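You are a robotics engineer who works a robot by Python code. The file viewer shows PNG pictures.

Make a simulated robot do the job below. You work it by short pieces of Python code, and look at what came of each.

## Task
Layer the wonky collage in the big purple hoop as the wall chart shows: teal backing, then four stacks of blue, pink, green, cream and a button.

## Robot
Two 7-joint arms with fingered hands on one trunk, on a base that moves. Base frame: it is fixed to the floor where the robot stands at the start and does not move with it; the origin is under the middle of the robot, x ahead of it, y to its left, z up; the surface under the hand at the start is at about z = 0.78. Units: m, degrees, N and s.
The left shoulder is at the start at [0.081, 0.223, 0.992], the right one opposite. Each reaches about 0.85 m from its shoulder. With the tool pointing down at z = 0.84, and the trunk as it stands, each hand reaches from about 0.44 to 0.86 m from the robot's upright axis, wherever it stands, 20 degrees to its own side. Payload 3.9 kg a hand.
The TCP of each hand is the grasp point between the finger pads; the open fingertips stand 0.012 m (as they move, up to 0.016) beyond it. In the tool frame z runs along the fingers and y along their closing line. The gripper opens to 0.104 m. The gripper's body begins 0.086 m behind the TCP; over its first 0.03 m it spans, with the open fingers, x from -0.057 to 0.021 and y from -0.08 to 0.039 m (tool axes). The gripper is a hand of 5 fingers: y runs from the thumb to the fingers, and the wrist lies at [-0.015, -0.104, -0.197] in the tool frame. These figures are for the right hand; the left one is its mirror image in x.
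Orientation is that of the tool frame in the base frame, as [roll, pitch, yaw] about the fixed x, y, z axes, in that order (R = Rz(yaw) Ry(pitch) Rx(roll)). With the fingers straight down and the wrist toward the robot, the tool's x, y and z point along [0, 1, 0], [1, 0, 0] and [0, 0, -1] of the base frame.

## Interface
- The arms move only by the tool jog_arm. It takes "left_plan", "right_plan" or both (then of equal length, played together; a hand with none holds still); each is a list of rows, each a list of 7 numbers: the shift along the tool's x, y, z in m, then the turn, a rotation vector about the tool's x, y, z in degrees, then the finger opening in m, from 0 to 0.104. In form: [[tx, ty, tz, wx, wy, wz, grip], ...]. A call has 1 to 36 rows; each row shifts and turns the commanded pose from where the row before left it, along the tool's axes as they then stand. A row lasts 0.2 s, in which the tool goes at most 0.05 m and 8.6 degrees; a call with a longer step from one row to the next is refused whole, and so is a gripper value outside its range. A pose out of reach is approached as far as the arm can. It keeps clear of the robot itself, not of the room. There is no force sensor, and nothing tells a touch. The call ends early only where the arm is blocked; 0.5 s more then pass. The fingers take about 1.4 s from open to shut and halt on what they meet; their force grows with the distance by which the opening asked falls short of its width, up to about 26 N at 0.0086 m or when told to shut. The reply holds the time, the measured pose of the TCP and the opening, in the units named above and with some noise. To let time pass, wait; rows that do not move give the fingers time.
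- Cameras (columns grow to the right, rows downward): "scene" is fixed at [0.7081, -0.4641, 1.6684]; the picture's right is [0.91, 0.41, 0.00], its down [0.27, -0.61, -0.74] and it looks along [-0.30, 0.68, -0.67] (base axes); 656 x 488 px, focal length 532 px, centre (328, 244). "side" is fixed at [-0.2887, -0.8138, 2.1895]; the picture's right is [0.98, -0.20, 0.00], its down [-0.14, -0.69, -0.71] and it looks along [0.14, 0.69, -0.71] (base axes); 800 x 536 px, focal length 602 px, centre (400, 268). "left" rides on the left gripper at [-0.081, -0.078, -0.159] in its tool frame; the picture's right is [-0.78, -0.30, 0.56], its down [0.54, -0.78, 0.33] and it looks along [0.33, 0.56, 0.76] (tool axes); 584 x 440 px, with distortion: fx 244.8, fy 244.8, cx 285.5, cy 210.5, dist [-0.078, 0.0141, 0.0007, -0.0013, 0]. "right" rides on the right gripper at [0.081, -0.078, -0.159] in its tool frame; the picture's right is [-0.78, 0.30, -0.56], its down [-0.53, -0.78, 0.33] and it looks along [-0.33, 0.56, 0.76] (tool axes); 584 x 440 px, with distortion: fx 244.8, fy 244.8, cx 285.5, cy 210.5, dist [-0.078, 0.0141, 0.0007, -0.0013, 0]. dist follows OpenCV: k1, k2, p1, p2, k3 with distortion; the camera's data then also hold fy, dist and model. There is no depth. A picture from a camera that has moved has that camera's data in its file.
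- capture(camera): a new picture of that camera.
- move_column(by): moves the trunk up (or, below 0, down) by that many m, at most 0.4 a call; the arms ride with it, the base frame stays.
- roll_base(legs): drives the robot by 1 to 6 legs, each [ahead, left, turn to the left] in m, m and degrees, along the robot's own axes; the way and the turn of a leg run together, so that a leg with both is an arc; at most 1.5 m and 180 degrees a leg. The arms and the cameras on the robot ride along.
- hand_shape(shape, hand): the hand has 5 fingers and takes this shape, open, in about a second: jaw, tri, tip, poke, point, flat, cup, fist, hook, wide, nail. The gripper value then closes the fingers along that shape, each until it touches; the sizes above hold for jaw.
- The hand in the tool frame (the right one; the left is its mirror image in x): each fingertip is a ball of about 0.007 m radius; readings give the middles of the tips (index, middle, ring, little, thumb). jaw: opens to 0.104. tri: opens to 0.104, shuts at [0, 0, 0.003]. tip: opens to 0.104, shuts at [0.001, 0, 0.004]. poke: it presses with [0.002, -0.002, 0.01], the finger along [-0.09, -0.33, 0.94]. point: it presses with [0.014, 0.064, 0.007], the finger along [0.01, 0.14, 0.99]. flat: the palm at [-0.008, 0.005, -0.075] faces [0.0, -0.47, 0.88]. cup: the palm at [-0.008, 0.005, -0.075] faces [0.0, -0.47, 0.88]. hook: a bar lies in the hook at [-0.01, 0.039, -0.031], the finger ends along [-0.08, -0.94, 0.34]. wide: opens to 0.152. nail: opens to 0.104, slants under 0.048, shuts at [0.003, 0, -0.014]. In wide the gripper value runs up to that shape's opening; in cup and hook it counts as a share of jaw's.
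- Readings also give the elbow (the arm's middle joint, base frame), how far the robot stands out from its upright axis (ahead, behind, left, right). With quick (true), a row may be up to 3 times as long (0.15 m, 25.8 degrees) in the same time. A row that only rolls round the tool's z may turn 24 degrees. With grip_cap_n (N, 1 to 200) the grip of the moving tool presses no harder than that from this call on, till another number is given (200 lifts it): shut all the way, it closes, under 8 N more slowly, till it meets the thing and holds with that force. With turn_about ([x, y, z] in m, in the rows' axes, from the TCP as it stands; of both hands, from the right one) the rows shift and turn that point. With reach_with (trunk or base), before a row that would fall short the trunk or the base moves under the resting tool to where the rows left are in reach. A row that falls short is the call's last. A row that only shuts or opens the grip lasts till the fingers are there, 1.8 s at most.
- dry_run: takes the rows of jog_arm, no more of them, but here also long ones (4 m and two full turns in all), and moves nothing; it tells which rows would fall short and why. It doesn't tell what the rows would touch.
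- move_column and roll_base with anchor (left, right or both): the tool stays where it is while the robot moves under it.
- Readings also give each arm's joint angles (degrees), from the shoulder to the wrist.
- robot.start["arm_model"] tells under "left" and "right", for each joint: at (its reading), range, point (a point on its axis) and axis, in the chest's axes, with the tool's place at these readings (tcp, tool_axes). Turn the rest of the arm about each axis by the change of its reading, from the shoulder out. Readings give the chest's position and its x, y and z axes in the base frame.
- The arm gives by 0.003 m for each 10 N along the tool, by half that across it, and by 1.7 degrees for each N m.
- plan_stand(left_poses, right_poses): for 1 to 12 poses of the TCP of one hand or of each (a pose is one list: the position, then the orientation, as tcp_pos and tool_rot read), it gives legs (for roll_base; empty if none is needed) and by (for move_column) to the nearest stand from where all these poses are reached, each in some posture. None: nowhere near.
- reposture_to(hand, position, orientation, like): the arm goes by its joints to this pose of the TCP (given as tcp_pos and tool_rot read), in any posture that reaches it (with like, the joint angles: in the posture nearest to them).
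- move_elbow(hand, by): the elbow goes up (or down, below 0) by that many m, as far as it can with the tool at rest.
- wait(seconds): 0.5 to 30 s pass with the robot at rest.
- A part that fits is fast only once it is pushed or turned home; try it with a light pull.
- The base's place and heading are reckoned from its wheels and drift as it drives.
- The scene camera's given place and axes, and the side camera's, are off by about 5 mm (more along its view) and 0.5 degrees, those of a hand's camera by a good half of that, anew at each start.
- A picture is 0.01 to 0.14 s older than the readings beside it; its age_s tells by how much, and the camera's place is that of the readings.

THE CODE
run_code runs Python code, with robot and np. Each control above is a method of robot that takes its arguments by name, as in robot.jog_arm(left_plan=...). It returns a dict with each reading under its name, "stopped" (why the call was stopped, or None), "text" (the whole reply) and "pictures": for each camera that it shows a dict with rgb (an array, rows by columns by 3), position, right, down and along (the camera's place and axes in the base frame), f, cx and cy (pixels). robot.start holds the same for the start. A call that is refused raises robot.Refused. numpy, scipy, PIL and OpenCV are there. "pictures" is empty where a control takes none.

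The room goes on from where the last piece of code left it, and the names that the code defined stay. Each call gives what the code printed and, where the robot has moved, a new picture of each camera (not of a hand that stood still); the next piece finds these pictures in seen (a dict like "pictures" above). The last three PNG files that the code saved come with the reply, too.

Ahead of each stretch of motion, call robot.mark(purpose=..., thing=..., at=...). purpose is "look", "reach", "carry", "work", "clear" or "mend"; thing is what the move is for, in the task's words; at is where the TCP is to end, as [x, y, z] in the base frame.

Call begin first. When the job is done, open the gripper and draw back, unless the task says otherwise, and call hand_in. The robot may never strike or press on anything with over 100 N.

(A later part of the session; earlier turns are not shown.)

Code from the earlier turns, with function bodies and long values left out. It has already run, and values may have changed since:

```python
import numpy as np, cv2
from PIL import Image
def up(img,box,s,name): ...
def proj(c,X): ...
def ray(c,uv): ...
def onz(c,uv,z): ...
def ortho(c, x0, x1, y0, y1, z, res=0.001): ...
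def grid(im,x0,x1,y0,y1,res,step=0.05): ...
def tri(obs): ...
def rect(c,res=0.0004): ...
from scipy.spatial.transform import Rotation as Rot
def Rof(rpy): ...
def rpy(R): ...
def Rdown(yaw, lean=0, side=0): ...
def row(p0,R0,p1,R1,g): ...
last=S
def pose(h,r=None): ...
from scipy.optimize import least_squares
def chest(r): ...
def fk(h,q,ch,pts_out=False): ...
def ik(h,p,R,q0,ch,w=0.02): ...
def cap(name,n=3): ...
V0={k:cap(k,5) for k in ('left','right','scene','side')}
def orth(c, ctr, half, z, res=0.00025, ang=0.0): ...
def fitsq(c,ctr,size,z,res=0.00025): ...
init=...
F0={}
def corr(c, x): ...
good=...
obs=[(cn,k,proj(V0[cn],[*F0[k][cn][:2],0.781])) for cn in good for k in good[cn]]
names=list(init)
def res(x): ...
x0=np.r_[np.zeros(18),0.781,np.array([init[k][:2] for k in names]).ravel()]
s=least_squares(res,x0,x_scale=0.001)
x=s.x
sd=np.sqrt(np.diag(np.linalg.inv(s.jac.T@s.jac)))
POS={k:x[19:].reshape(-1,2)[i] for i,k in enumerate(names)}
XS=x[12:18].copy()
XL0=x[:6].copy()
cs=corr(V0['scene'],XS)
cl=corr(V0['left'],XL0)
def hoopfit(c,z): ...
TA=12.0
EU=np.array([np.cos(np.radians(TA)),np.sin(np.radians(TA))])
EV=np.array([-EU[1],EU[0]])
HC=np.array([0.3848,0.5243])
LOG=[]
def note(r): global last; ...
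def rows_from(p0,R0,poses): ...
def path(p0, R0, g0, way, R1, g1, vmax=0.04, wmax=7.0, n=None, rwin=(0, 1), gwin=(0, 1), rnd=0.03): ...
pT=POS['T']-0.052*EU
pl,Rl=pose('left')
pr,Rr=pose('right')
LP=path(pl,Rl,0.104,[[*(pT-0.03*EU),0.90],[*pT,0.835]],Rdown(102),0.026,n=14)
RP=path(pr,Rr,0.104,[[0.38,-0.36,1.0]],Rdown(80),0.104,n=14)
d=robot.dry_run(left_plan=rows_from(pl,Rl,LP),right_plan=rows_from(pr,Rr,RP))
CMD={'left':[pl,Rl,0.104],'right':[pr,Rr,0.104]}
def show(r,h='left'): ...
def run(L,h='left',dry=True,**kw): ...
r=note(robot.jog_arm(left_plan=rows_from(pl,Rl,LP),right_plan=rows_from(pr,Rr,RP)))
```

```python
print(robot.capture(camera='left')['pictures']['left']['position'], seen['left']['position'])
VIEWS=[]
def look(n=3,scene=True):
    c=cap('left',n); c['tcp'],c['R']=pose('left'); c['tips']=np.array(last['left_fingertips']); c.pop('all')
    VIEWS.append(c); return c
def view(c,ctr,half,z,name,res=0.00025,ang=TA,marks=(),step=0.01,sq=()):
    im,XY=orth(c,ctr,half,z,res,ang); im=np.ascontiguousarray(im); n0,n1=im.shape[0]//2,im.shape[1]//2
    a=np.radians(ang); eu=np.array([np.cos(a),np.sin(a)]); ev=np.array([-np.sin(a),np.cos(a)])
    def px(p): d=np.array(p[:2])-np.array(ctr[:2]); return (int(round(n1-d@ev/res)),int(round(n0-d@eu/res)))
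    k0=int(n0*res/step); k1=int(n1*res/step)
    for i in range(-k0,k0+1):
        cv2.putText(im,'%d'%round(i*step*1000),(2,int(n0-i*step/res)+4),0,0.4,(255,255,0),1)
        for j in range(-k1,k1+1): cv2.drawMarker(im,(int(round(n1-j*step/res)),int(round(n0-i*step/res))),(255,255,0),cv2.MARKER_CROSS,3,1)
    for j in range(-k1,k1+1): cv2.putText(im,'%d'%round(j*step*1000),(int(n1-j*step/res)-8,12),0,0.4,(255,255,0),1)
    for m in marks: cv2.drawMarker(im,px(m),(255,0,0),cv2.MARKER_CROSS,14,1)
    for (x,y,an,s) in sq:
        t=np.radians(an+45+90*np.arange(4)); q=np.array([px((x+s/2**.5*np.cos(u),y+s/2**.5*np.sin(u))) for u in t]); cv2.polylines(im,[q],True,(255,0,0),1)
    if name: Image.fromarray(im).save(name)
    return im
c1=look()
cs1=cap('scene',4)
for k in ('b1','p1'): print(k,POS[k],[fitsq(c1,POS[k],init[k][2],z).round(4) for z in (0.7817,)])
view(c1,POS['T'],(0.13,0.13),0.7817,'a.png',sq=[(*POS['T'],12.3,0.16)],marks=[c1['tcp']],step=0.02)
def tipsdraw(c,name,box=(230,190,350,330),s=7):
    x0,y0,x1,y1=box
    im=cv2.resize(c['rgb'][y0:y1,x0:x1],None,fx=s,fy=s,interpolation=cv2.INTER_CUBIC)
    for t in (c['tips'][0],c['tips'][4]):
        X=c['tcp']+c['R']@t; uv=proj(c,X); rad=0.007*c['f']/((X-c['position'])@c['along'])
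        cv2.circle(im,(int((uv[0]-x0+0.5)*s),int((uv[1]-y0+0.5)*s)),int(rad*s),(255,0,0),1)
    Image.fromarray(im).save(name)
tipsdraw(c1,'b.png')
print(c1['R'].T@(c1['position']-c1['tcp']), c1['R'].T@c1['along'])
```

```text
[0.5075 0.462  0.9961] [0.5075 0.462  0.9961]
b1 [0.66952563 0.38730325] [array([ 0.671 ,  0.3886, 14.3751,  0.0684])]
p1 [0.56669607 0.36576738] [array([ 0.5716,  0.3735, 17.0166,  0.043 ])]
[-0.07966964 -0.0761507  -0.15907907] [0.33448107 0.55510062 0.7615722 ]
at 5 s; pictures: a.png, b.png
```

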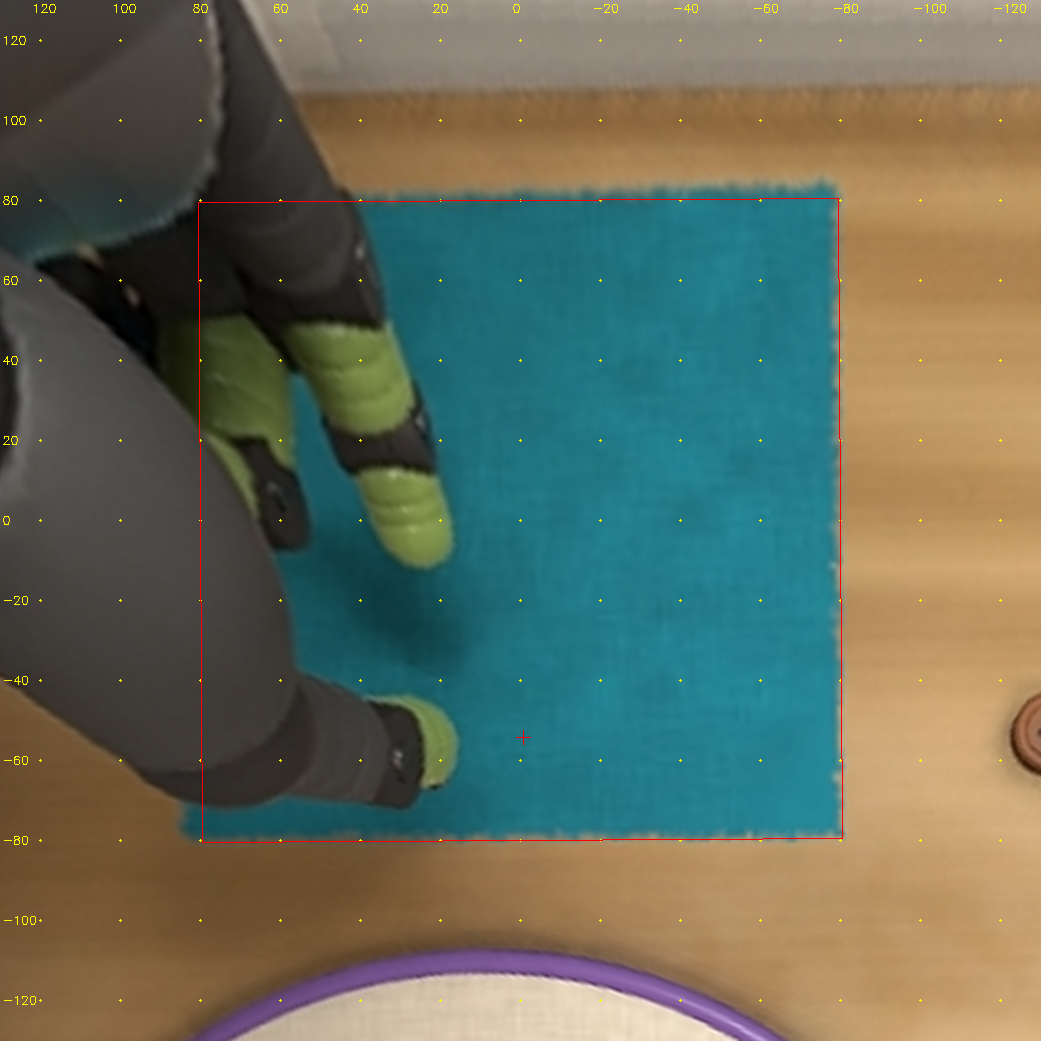

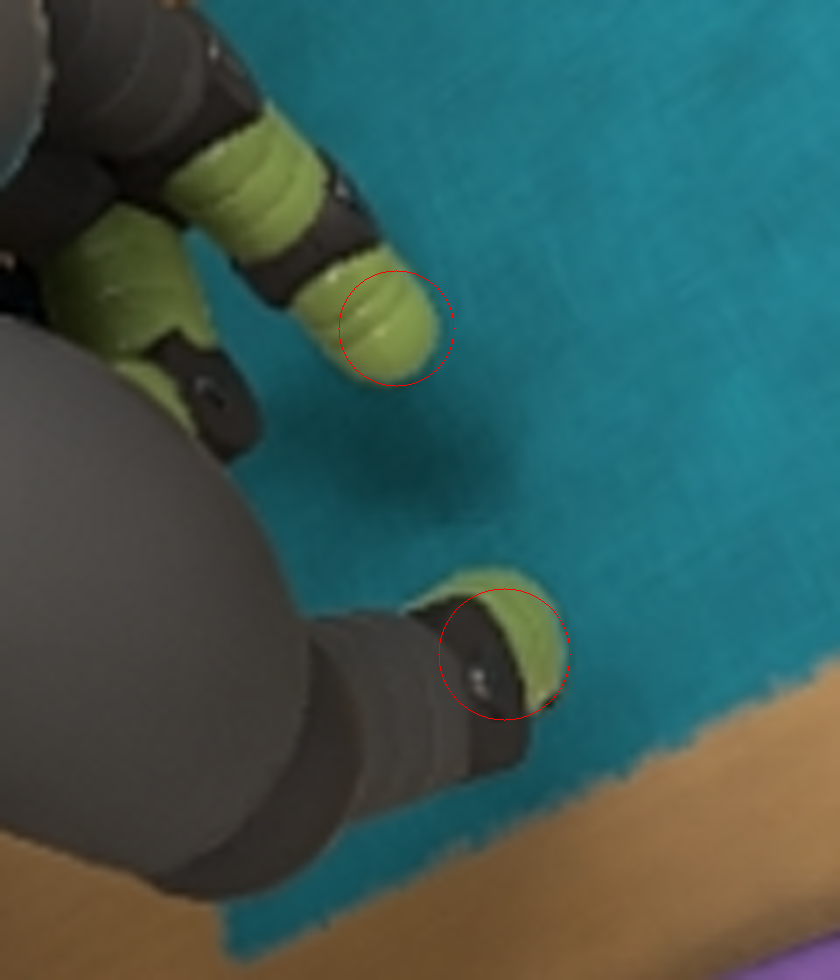

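```python
def rebase(h='left'):
    p,R=pose(h); CMD[h][0]=p; CMD[h][1]=R
def go(way,R=None,g=None,h='left',dry=True,kw={},**a):
    p0,R0,g0=CMD[h]
    return run(path(p0,R0,g0,way,R0 if R is None else R,g0 if g is None else g,**a),h,dry,**kw)
rebase()
pT=POS['T']-0.049*EU+0.002*EV
r=go([[*pT,0.815],[*pT,0.797]],Rdown(102.3),n=5,rwin=(0,0.6))
r=go([[*pT,0.7925]],n=2)
```

```text
t 6.4 stop None tcp [0.5713 0.5593 0.799 ] err mm [ 1.  -0.5  2. ] rot [-179.8, -0.1, 102.3] gap 0.0267 idx [-0.0003, 0.0202, 0.004] th [0.0002, -0.0212, 0.0034] q [-25.7, 110.5, 22.4, 81.0, 97.9, -38.1, 18.0]
t 7.1 stop None tcp [0.5711 0.5592 0.7936] err mm [ 0.8 -0.6  1.1] rot [-179.8, -0.1, 102.3] gap 0.0267 idx [-0.0003, 0.0202, 0.004] th [0.0002, -0.0212, 0.0034] q [-26.3, 110.5, 22.3, 80.9, 97.8, -37.5, 18.0]
at 7 s; pictures: scene, left, side
```

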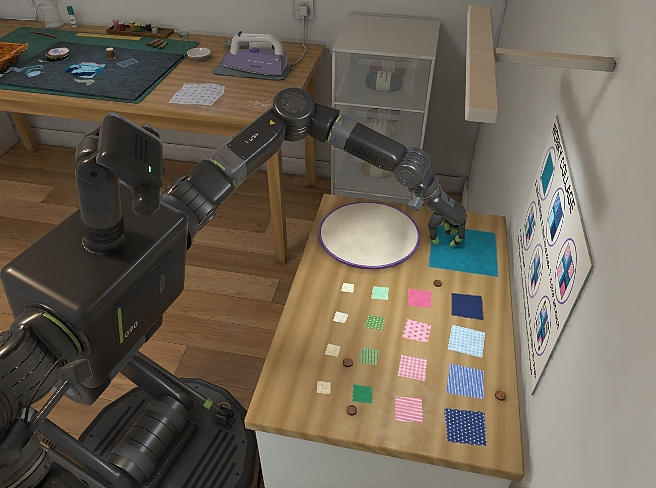

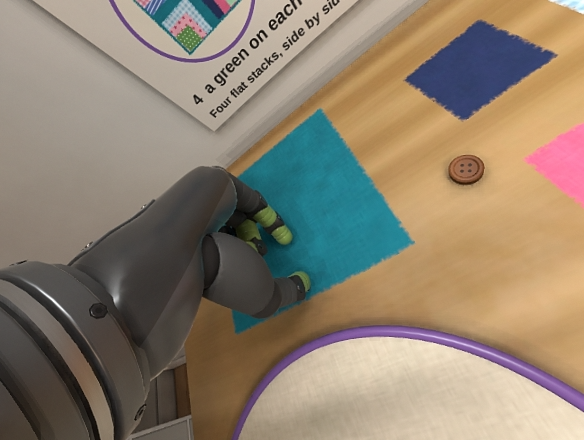

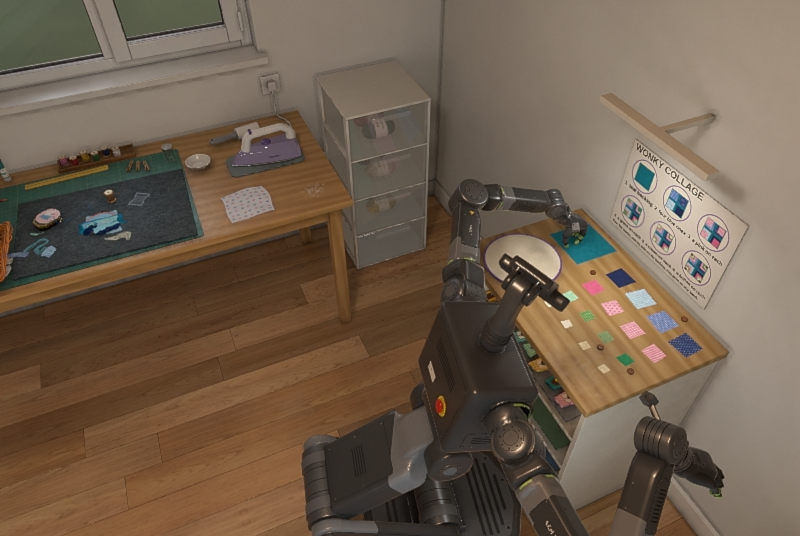

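```python
c2=look()
print(c2['position'],c2['R'].T@(c2['position']-c2['tcp']))
for z in (0.777,0.779,0.781,0.783):
    print(z,[fitsq(c,POS['b1'],0.07,z).round(4) for c in (V0['left'],c1,c2)])
view(c2,POS['T'],(0.13,0.13),0.7817,'a.png',sq=[(*POS['T'],12.3,0.16)],marks=[c2['tcp']],step=0.02)
tipsdraw(c2,'b.png')
view(c2,c2['tcp'],(0.05,0.05),0.7817,None)
cs2=cap('scene',4); up(cs2['rgb'],(415,205,485,265),14,'c.png')
```

```text
[0.5134 0.4647 0.9525] [-0.0797615  -0.07706159 -0.15877142]
0.777 [array([ 0.675 ,  0.39  , 14.3893,  0.0689]), array([ 0.6746,  0.3869, 14.3735,  0.0699]), array([ 0.6737,  0.3869, 14.3743,  0.0697])]
0.779 [array([ 0.6728,  0.3897, 14.3399,  0.0689]), array([ 0.6731,  0.3876, 14.3618,  0.0692]), array([ 0.6718,  0.3878, 14.3846,  0.0689])]
0.781 [array([ 0.6707,  0.3895, 14.313 ,  0.0686]), array([ 0.6716,  0.3883, 14.3878,  0.0686]), array([ 0.67  ,  0.3887, 14.3858,  0.068 ])]
0.783 [array([ 0.6686,  0.3892, 14.3386,  0.0682]), array([ 0.67  ,  0.389 , 14.3696,  0.0679]), array([ 0.6682,  0.3896, 14.3893,  0.0673])]
at 7 s; pictures: a.png, b.png, c.png
```

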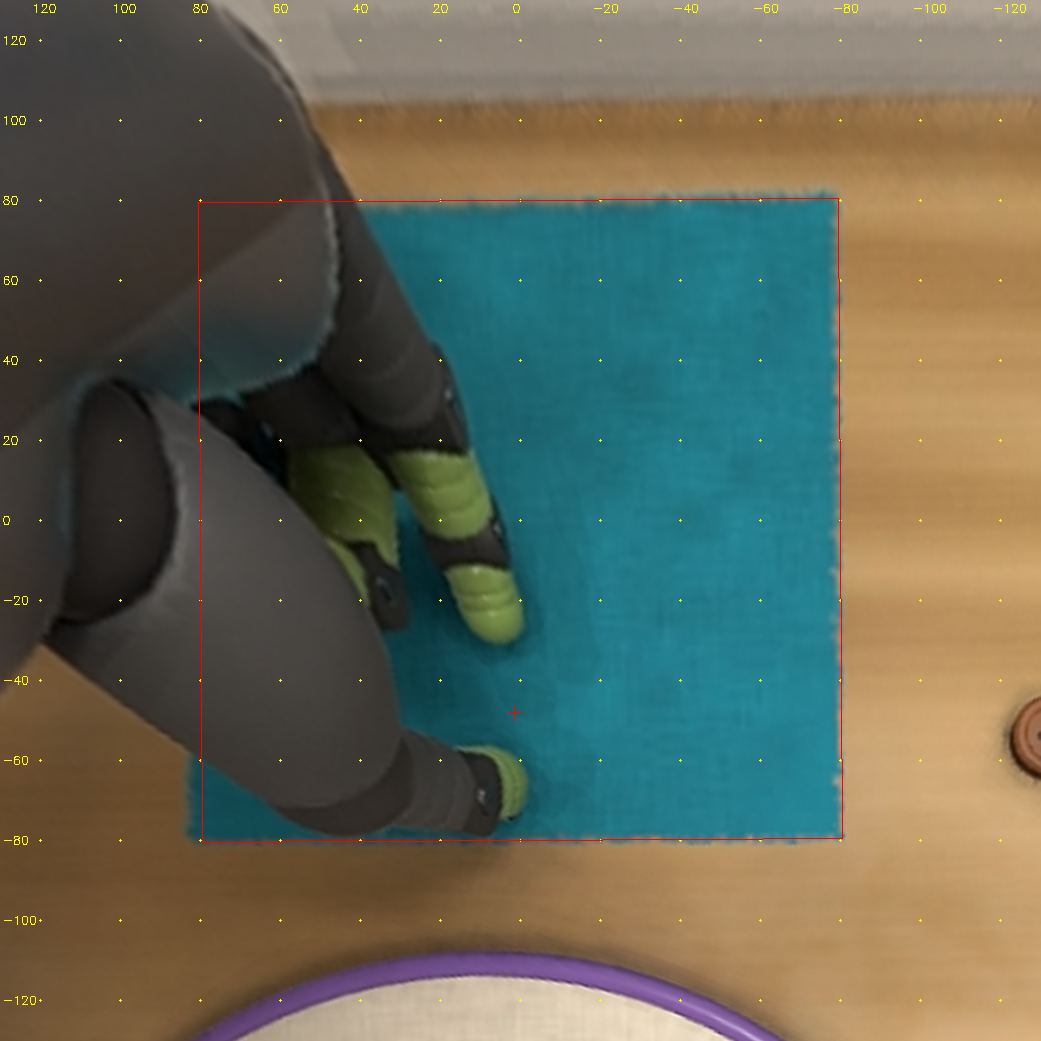

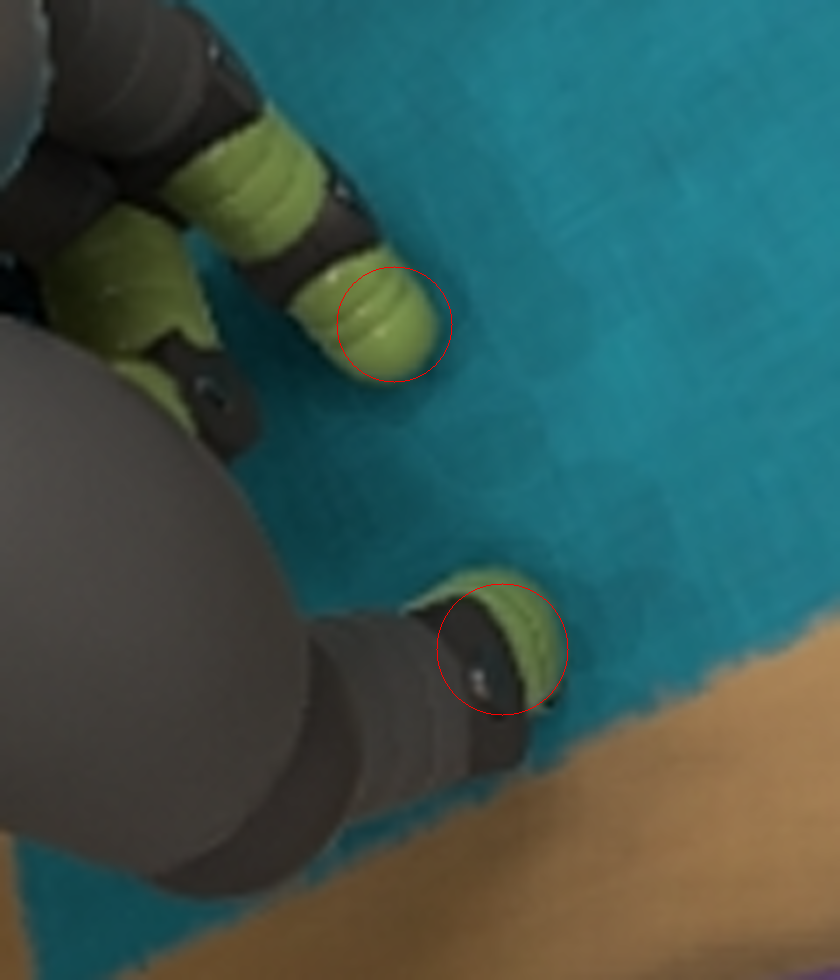

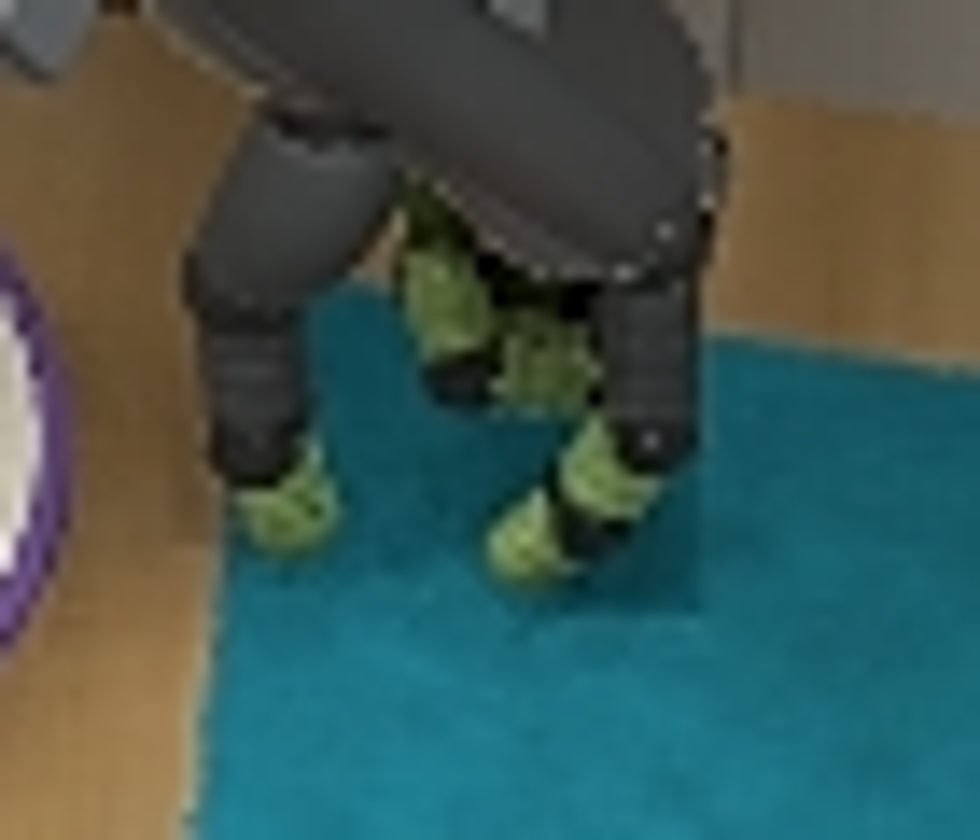

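```python
r=go([[*pT,0.7885]],n=2)
```

```text
t 7.7 stop None tcp [0.5715 0.5597 0.7915] err mm [ 1.2 -0.1  3. ] rot [-179.9, -0.1, 102.3] gap 0.0267 idx [-0.0003, 0.0202, 0.004] th [0.0002, -0.0212, 0.0034] q [-26.8, 110.5, 22.4, 80.9, 97.8, -37.0, 18.2]
at 8 s; pictures: scene, side
```

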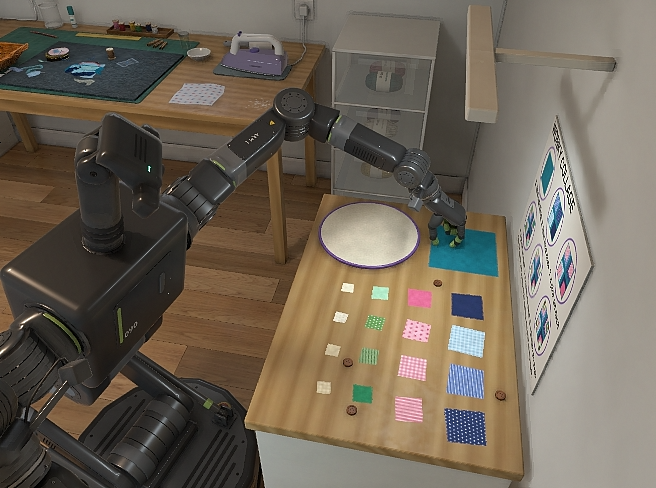

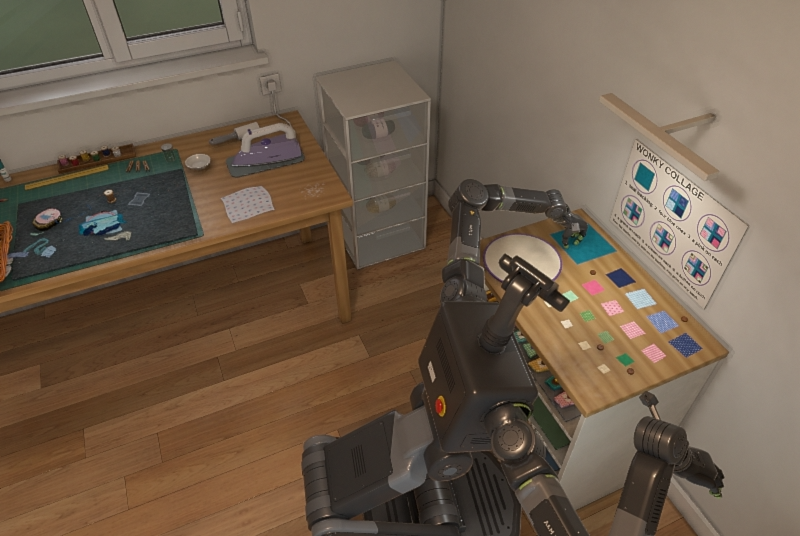

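```python
def grip(g,h='left',**kw):
    return run([(CMD[h][0],CMD[h][1],g)],h,False,**kw)
r=grip(0.0)
c3=look(); tipsdraw(c3,'b.png',box=(200,130,420,340),s=4)
cs3=cap('scene',4); up(cs3['rgb'],(415,205,505,285),10,'c.png')
```

```text
t 8.5 stop None tcp [0.5723 0.5594 0.7935] err mm [ 2.  -0.4  5. ] rot [179.6, -0.1, 102.3] gap 0.0079 idx [-0.0011, 0.0137, 0.0052] th [-0.0002, -0.0132, 0.0029] q [-26.8, 110.6, 22.4, 80.8, 97.6, -36.6, 18.4]
at 10 s; pictures: scene, left, side, b.png, c.png
```

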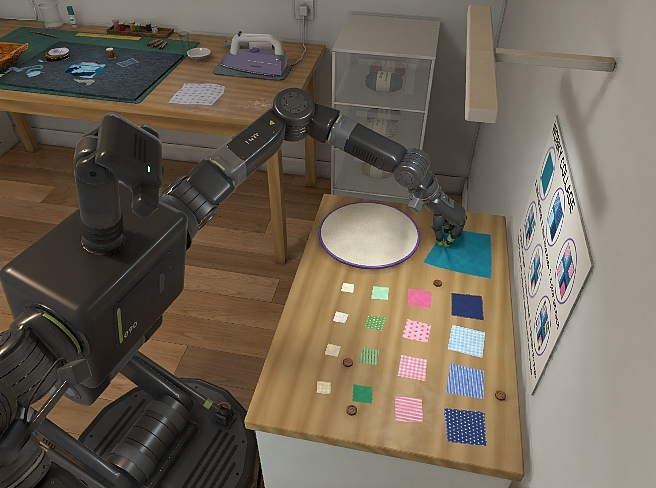

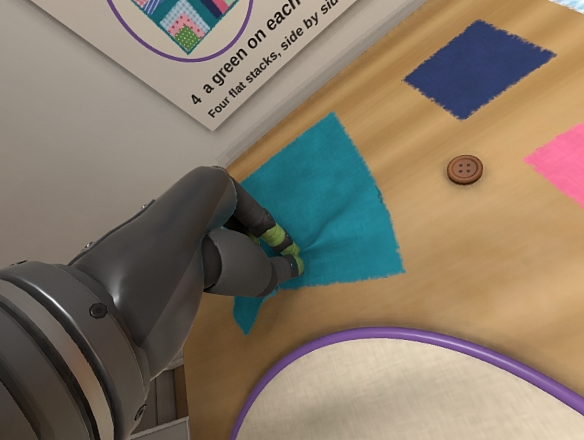

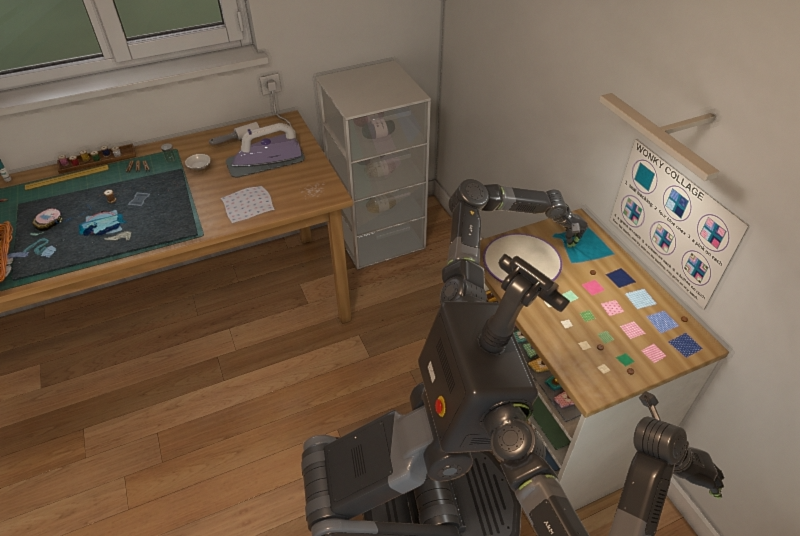

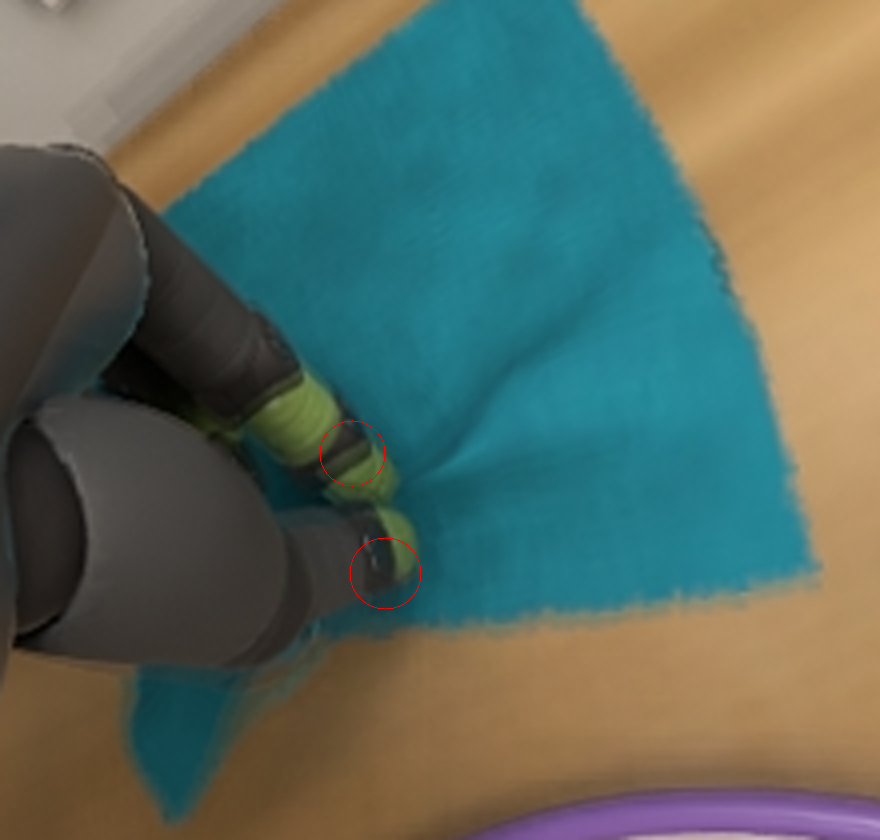

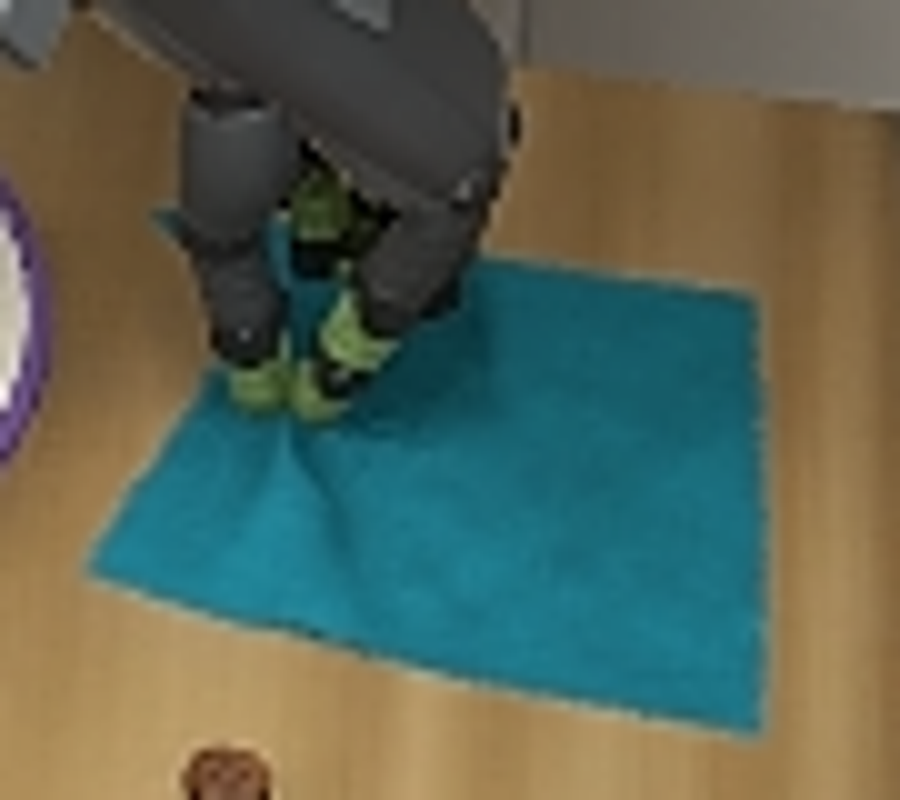

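```python
robot.mark(purpose='carry',thing='teal backing',at=[*(HC-0.049*EU),0.802])
r=go([[*pT,0.803],[*(pT-0.012*EU),0.832]],n=6)
c4=look(); tipsdraw(c4,'b.png',box=(180,110,440,360),s=4)
cs3=cap('scene',4); up(cs3['rgb'],(400,195,505,285),10,'c.png')
```

```text
t 11.7 stop None tcp [0.5602 0.5584 0.8322] err mm [1.6 1.1 0.2] rot [-179.9, 0.0, 102.4] gap 0.0 idx [-0.0014, 0.0055, 0.0035] th [0.0, -0.0073, 0.0046] q [-17.7, 108.4, 21.4, 83.4, 96.1, -44.6, 18.0]
at 12 s; pictures: scene, left, side, b.png, c.png
```

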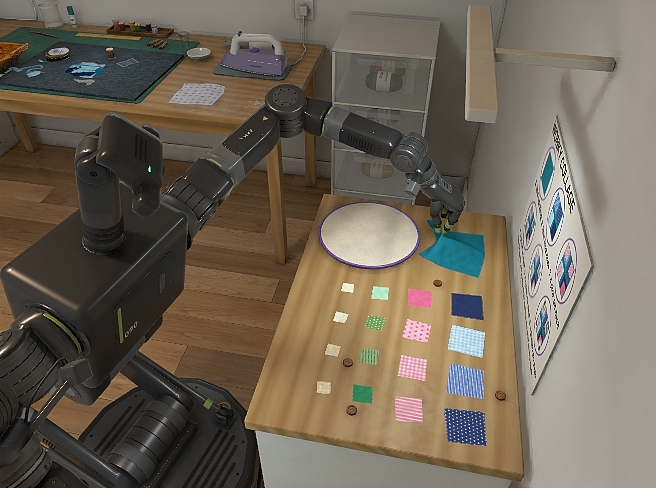

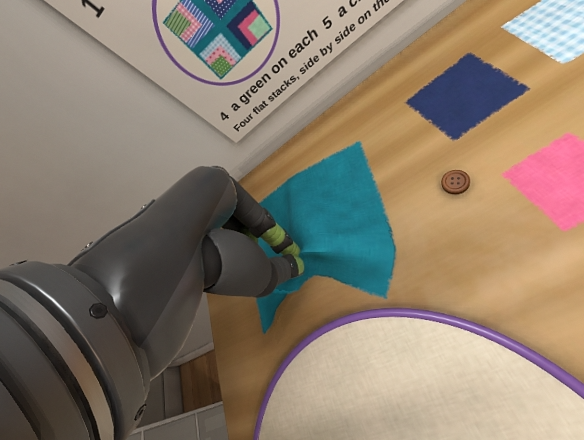

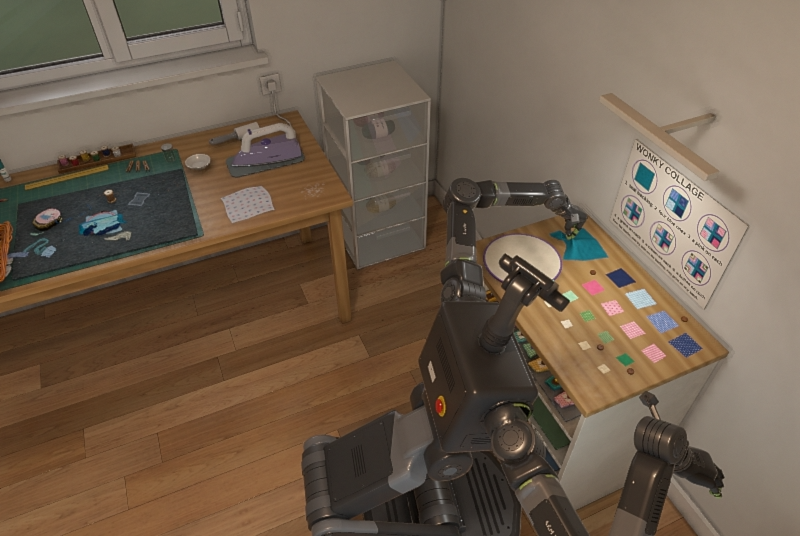

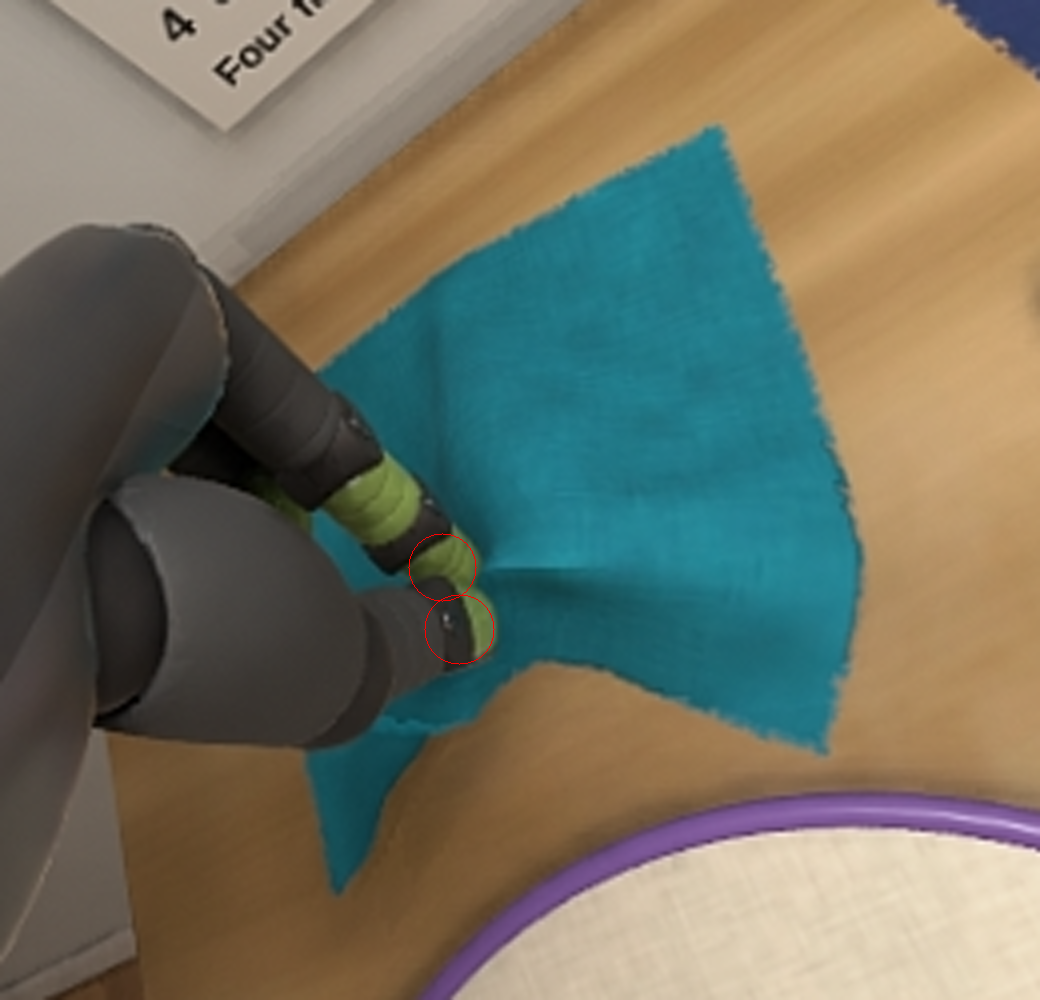

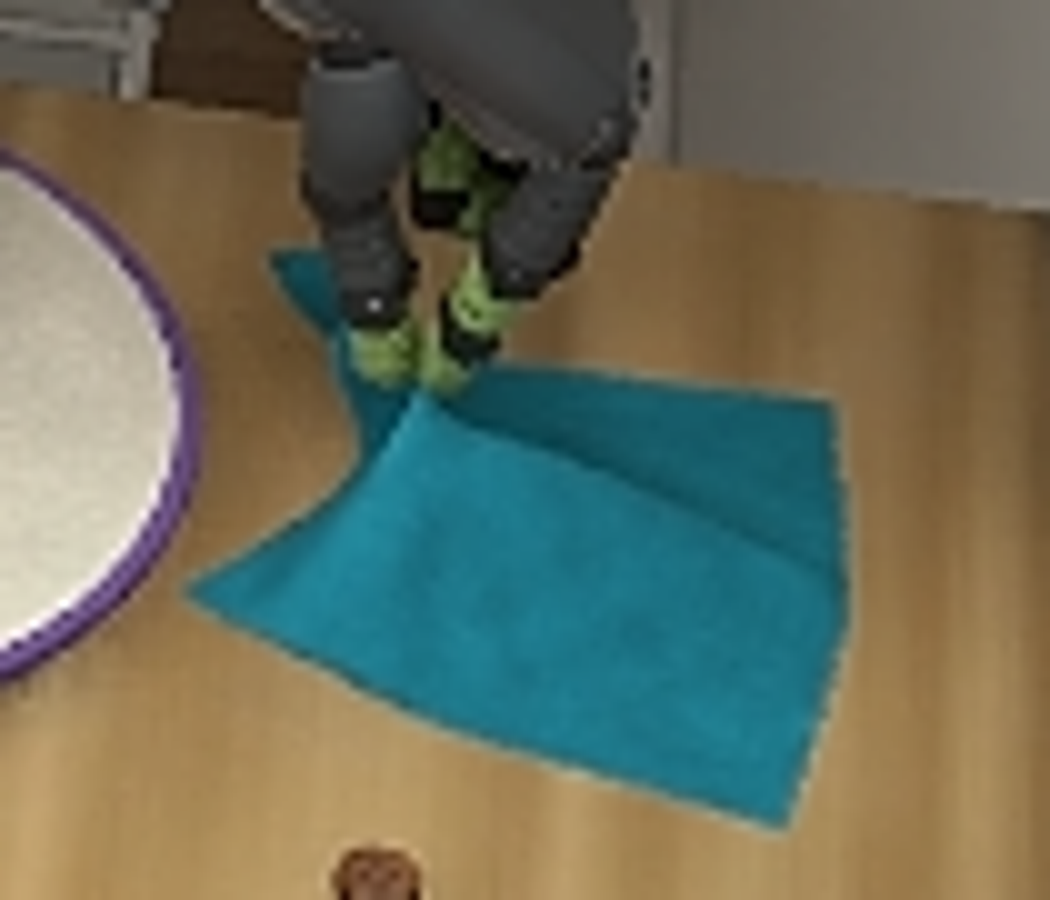

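```python
r=go([[*(pT-0.022*EU),0.885]],n=5)
c5=look(); tipsdraw(c5,'b.png',box=(180,110,440,360),s=4)
cs3=cap('scene',4); up(cs3['rgb'],(400,185,505,285),10,'c.png')
cd=cap('side',4); up(cd['rgb'],(520,190,630,280),9,'a.png')
```

```text
t 13.2 stop None tcp [0.5499 0.5564 0.8858] err mm [1.1 1.2 0.8] rot [-179.9, 0.0, 102.4] gap 0.0 idx [-0.0008, 0.0055, 0.0038] th [0.0, -0.0073, 0.0046] q [-9.5, 108.0, 22.0, 83.8, 96.8, -53.1, 16.4]
at 14 s; pictures: scene, left, side, b.png, c.png, a.png
```

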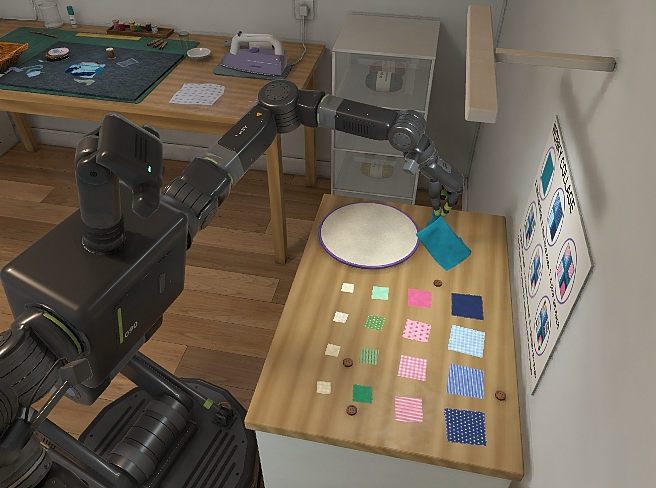

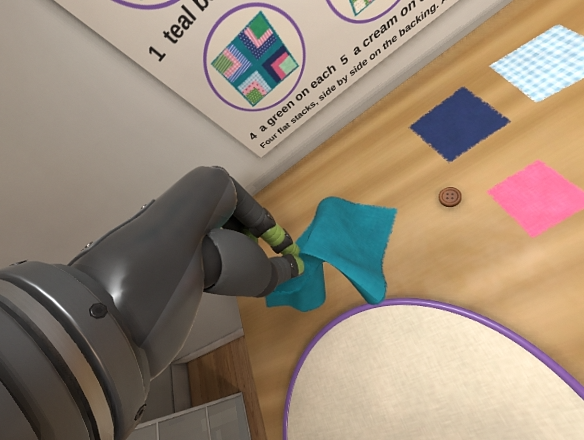

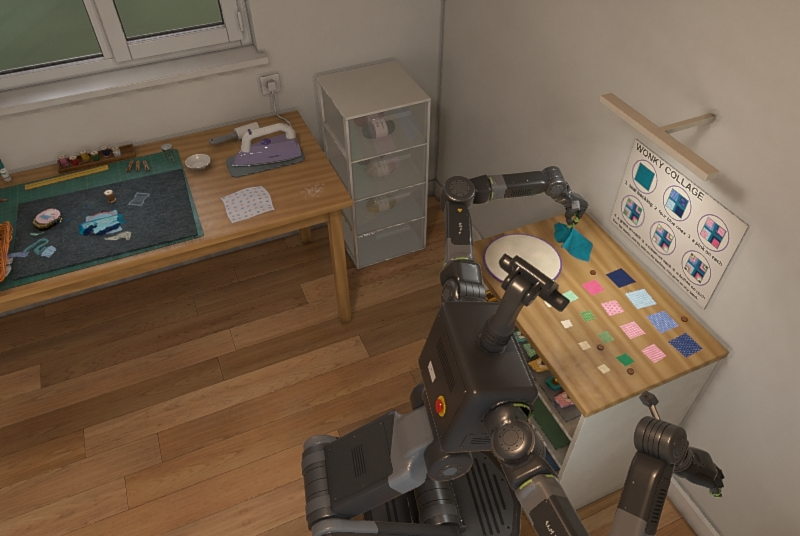

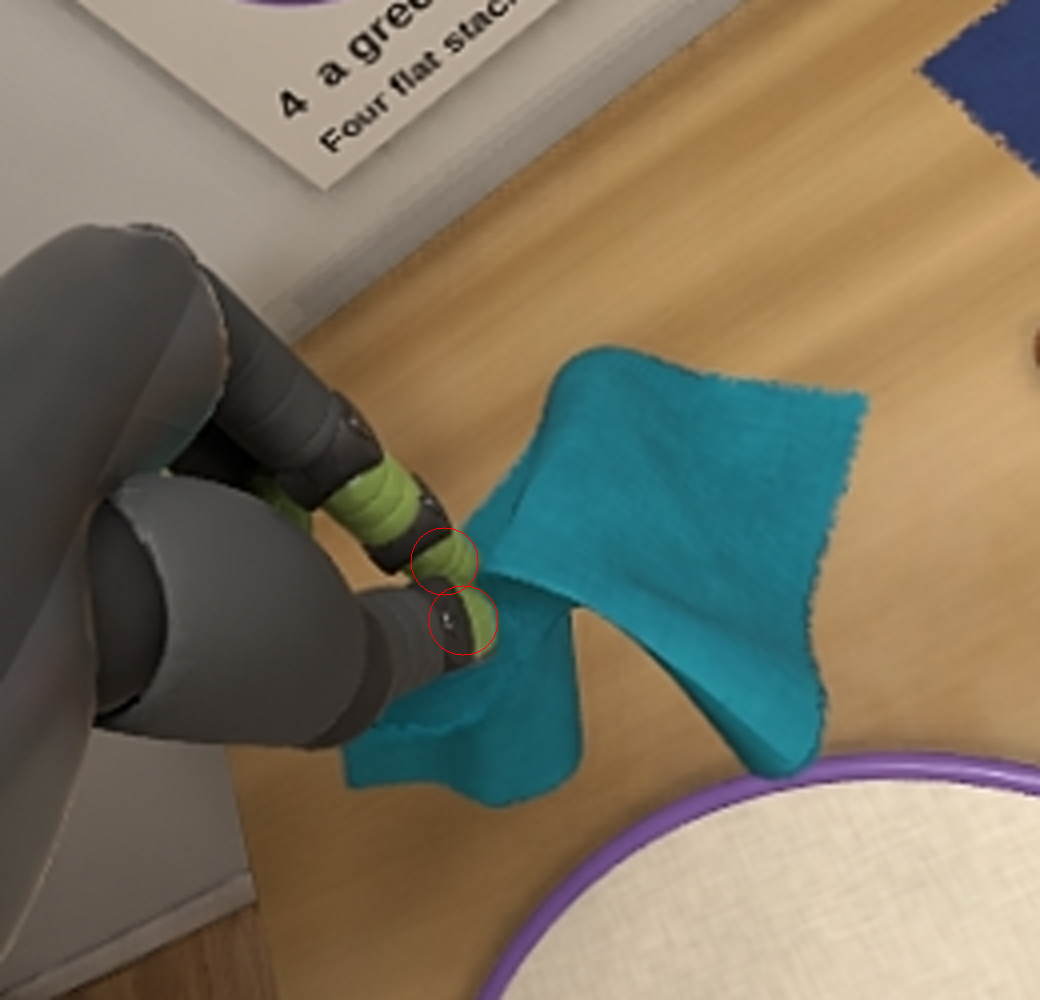

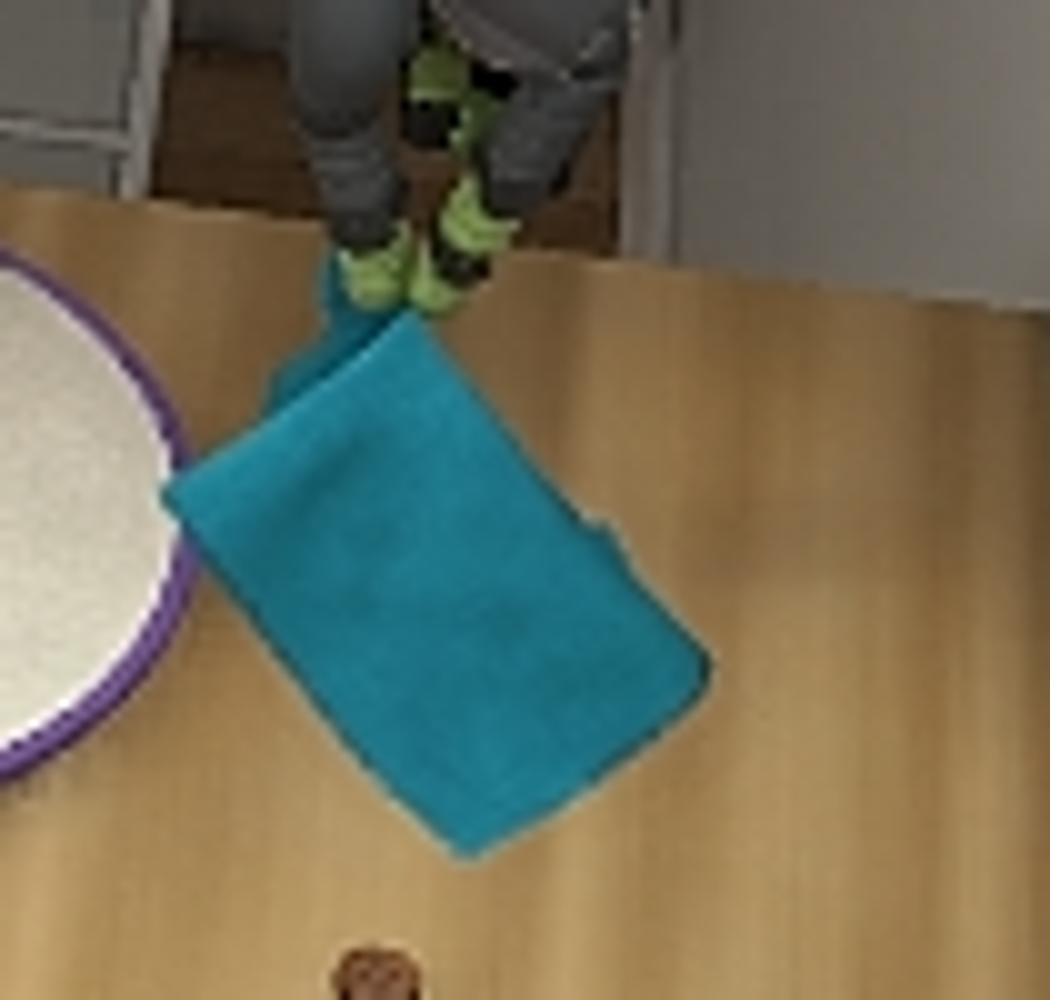

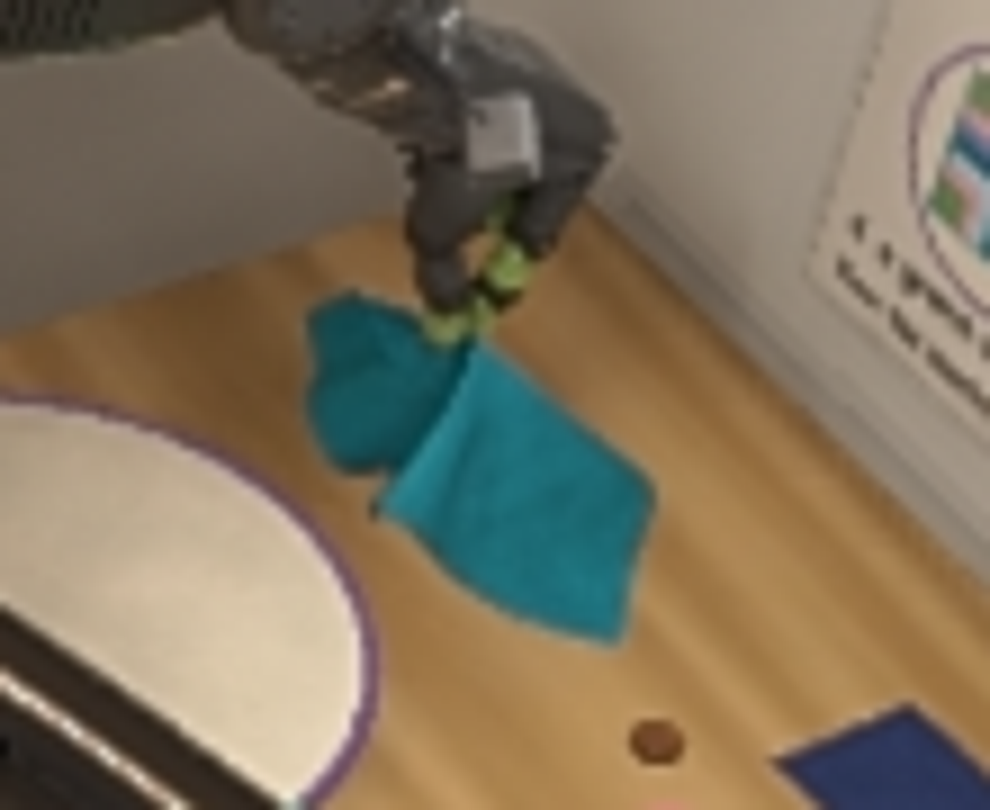

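```python
def H(u,v,z): return [*(HC+u*EU+v*EV),z]
rebase()
r=go([H(0.13,0,0.895),H(0.045,0,0.895),H(-0.02,0,0.858)],Rdown(102),vmax=0.022)
def shots(box=(150,90,450,400)):
    c=look(); tipsdraw(c,'b.png',box=box,s=3)
    s=cap('scene',4); up(s['rgb'],(315,175,440,280),8,'c.png')
    return c,s
c6,s6=shots()
```

```text
t 17.5 stop None tcp [0.3671 0.5191 0.8581] err mm [ 1.9 -1.   0.1] rot [179.9, 0.0, 102.4] gap 0.0 idx [-0.0008, 0.0055, 0.0038] th [0.0, -0.0073, 0.0046] q [1.4, 57.7, 56.0, 121.2, 65.7, -102.2, 11.8]
at 18 s; pictures: scene, left, side, b.png, c.png
```

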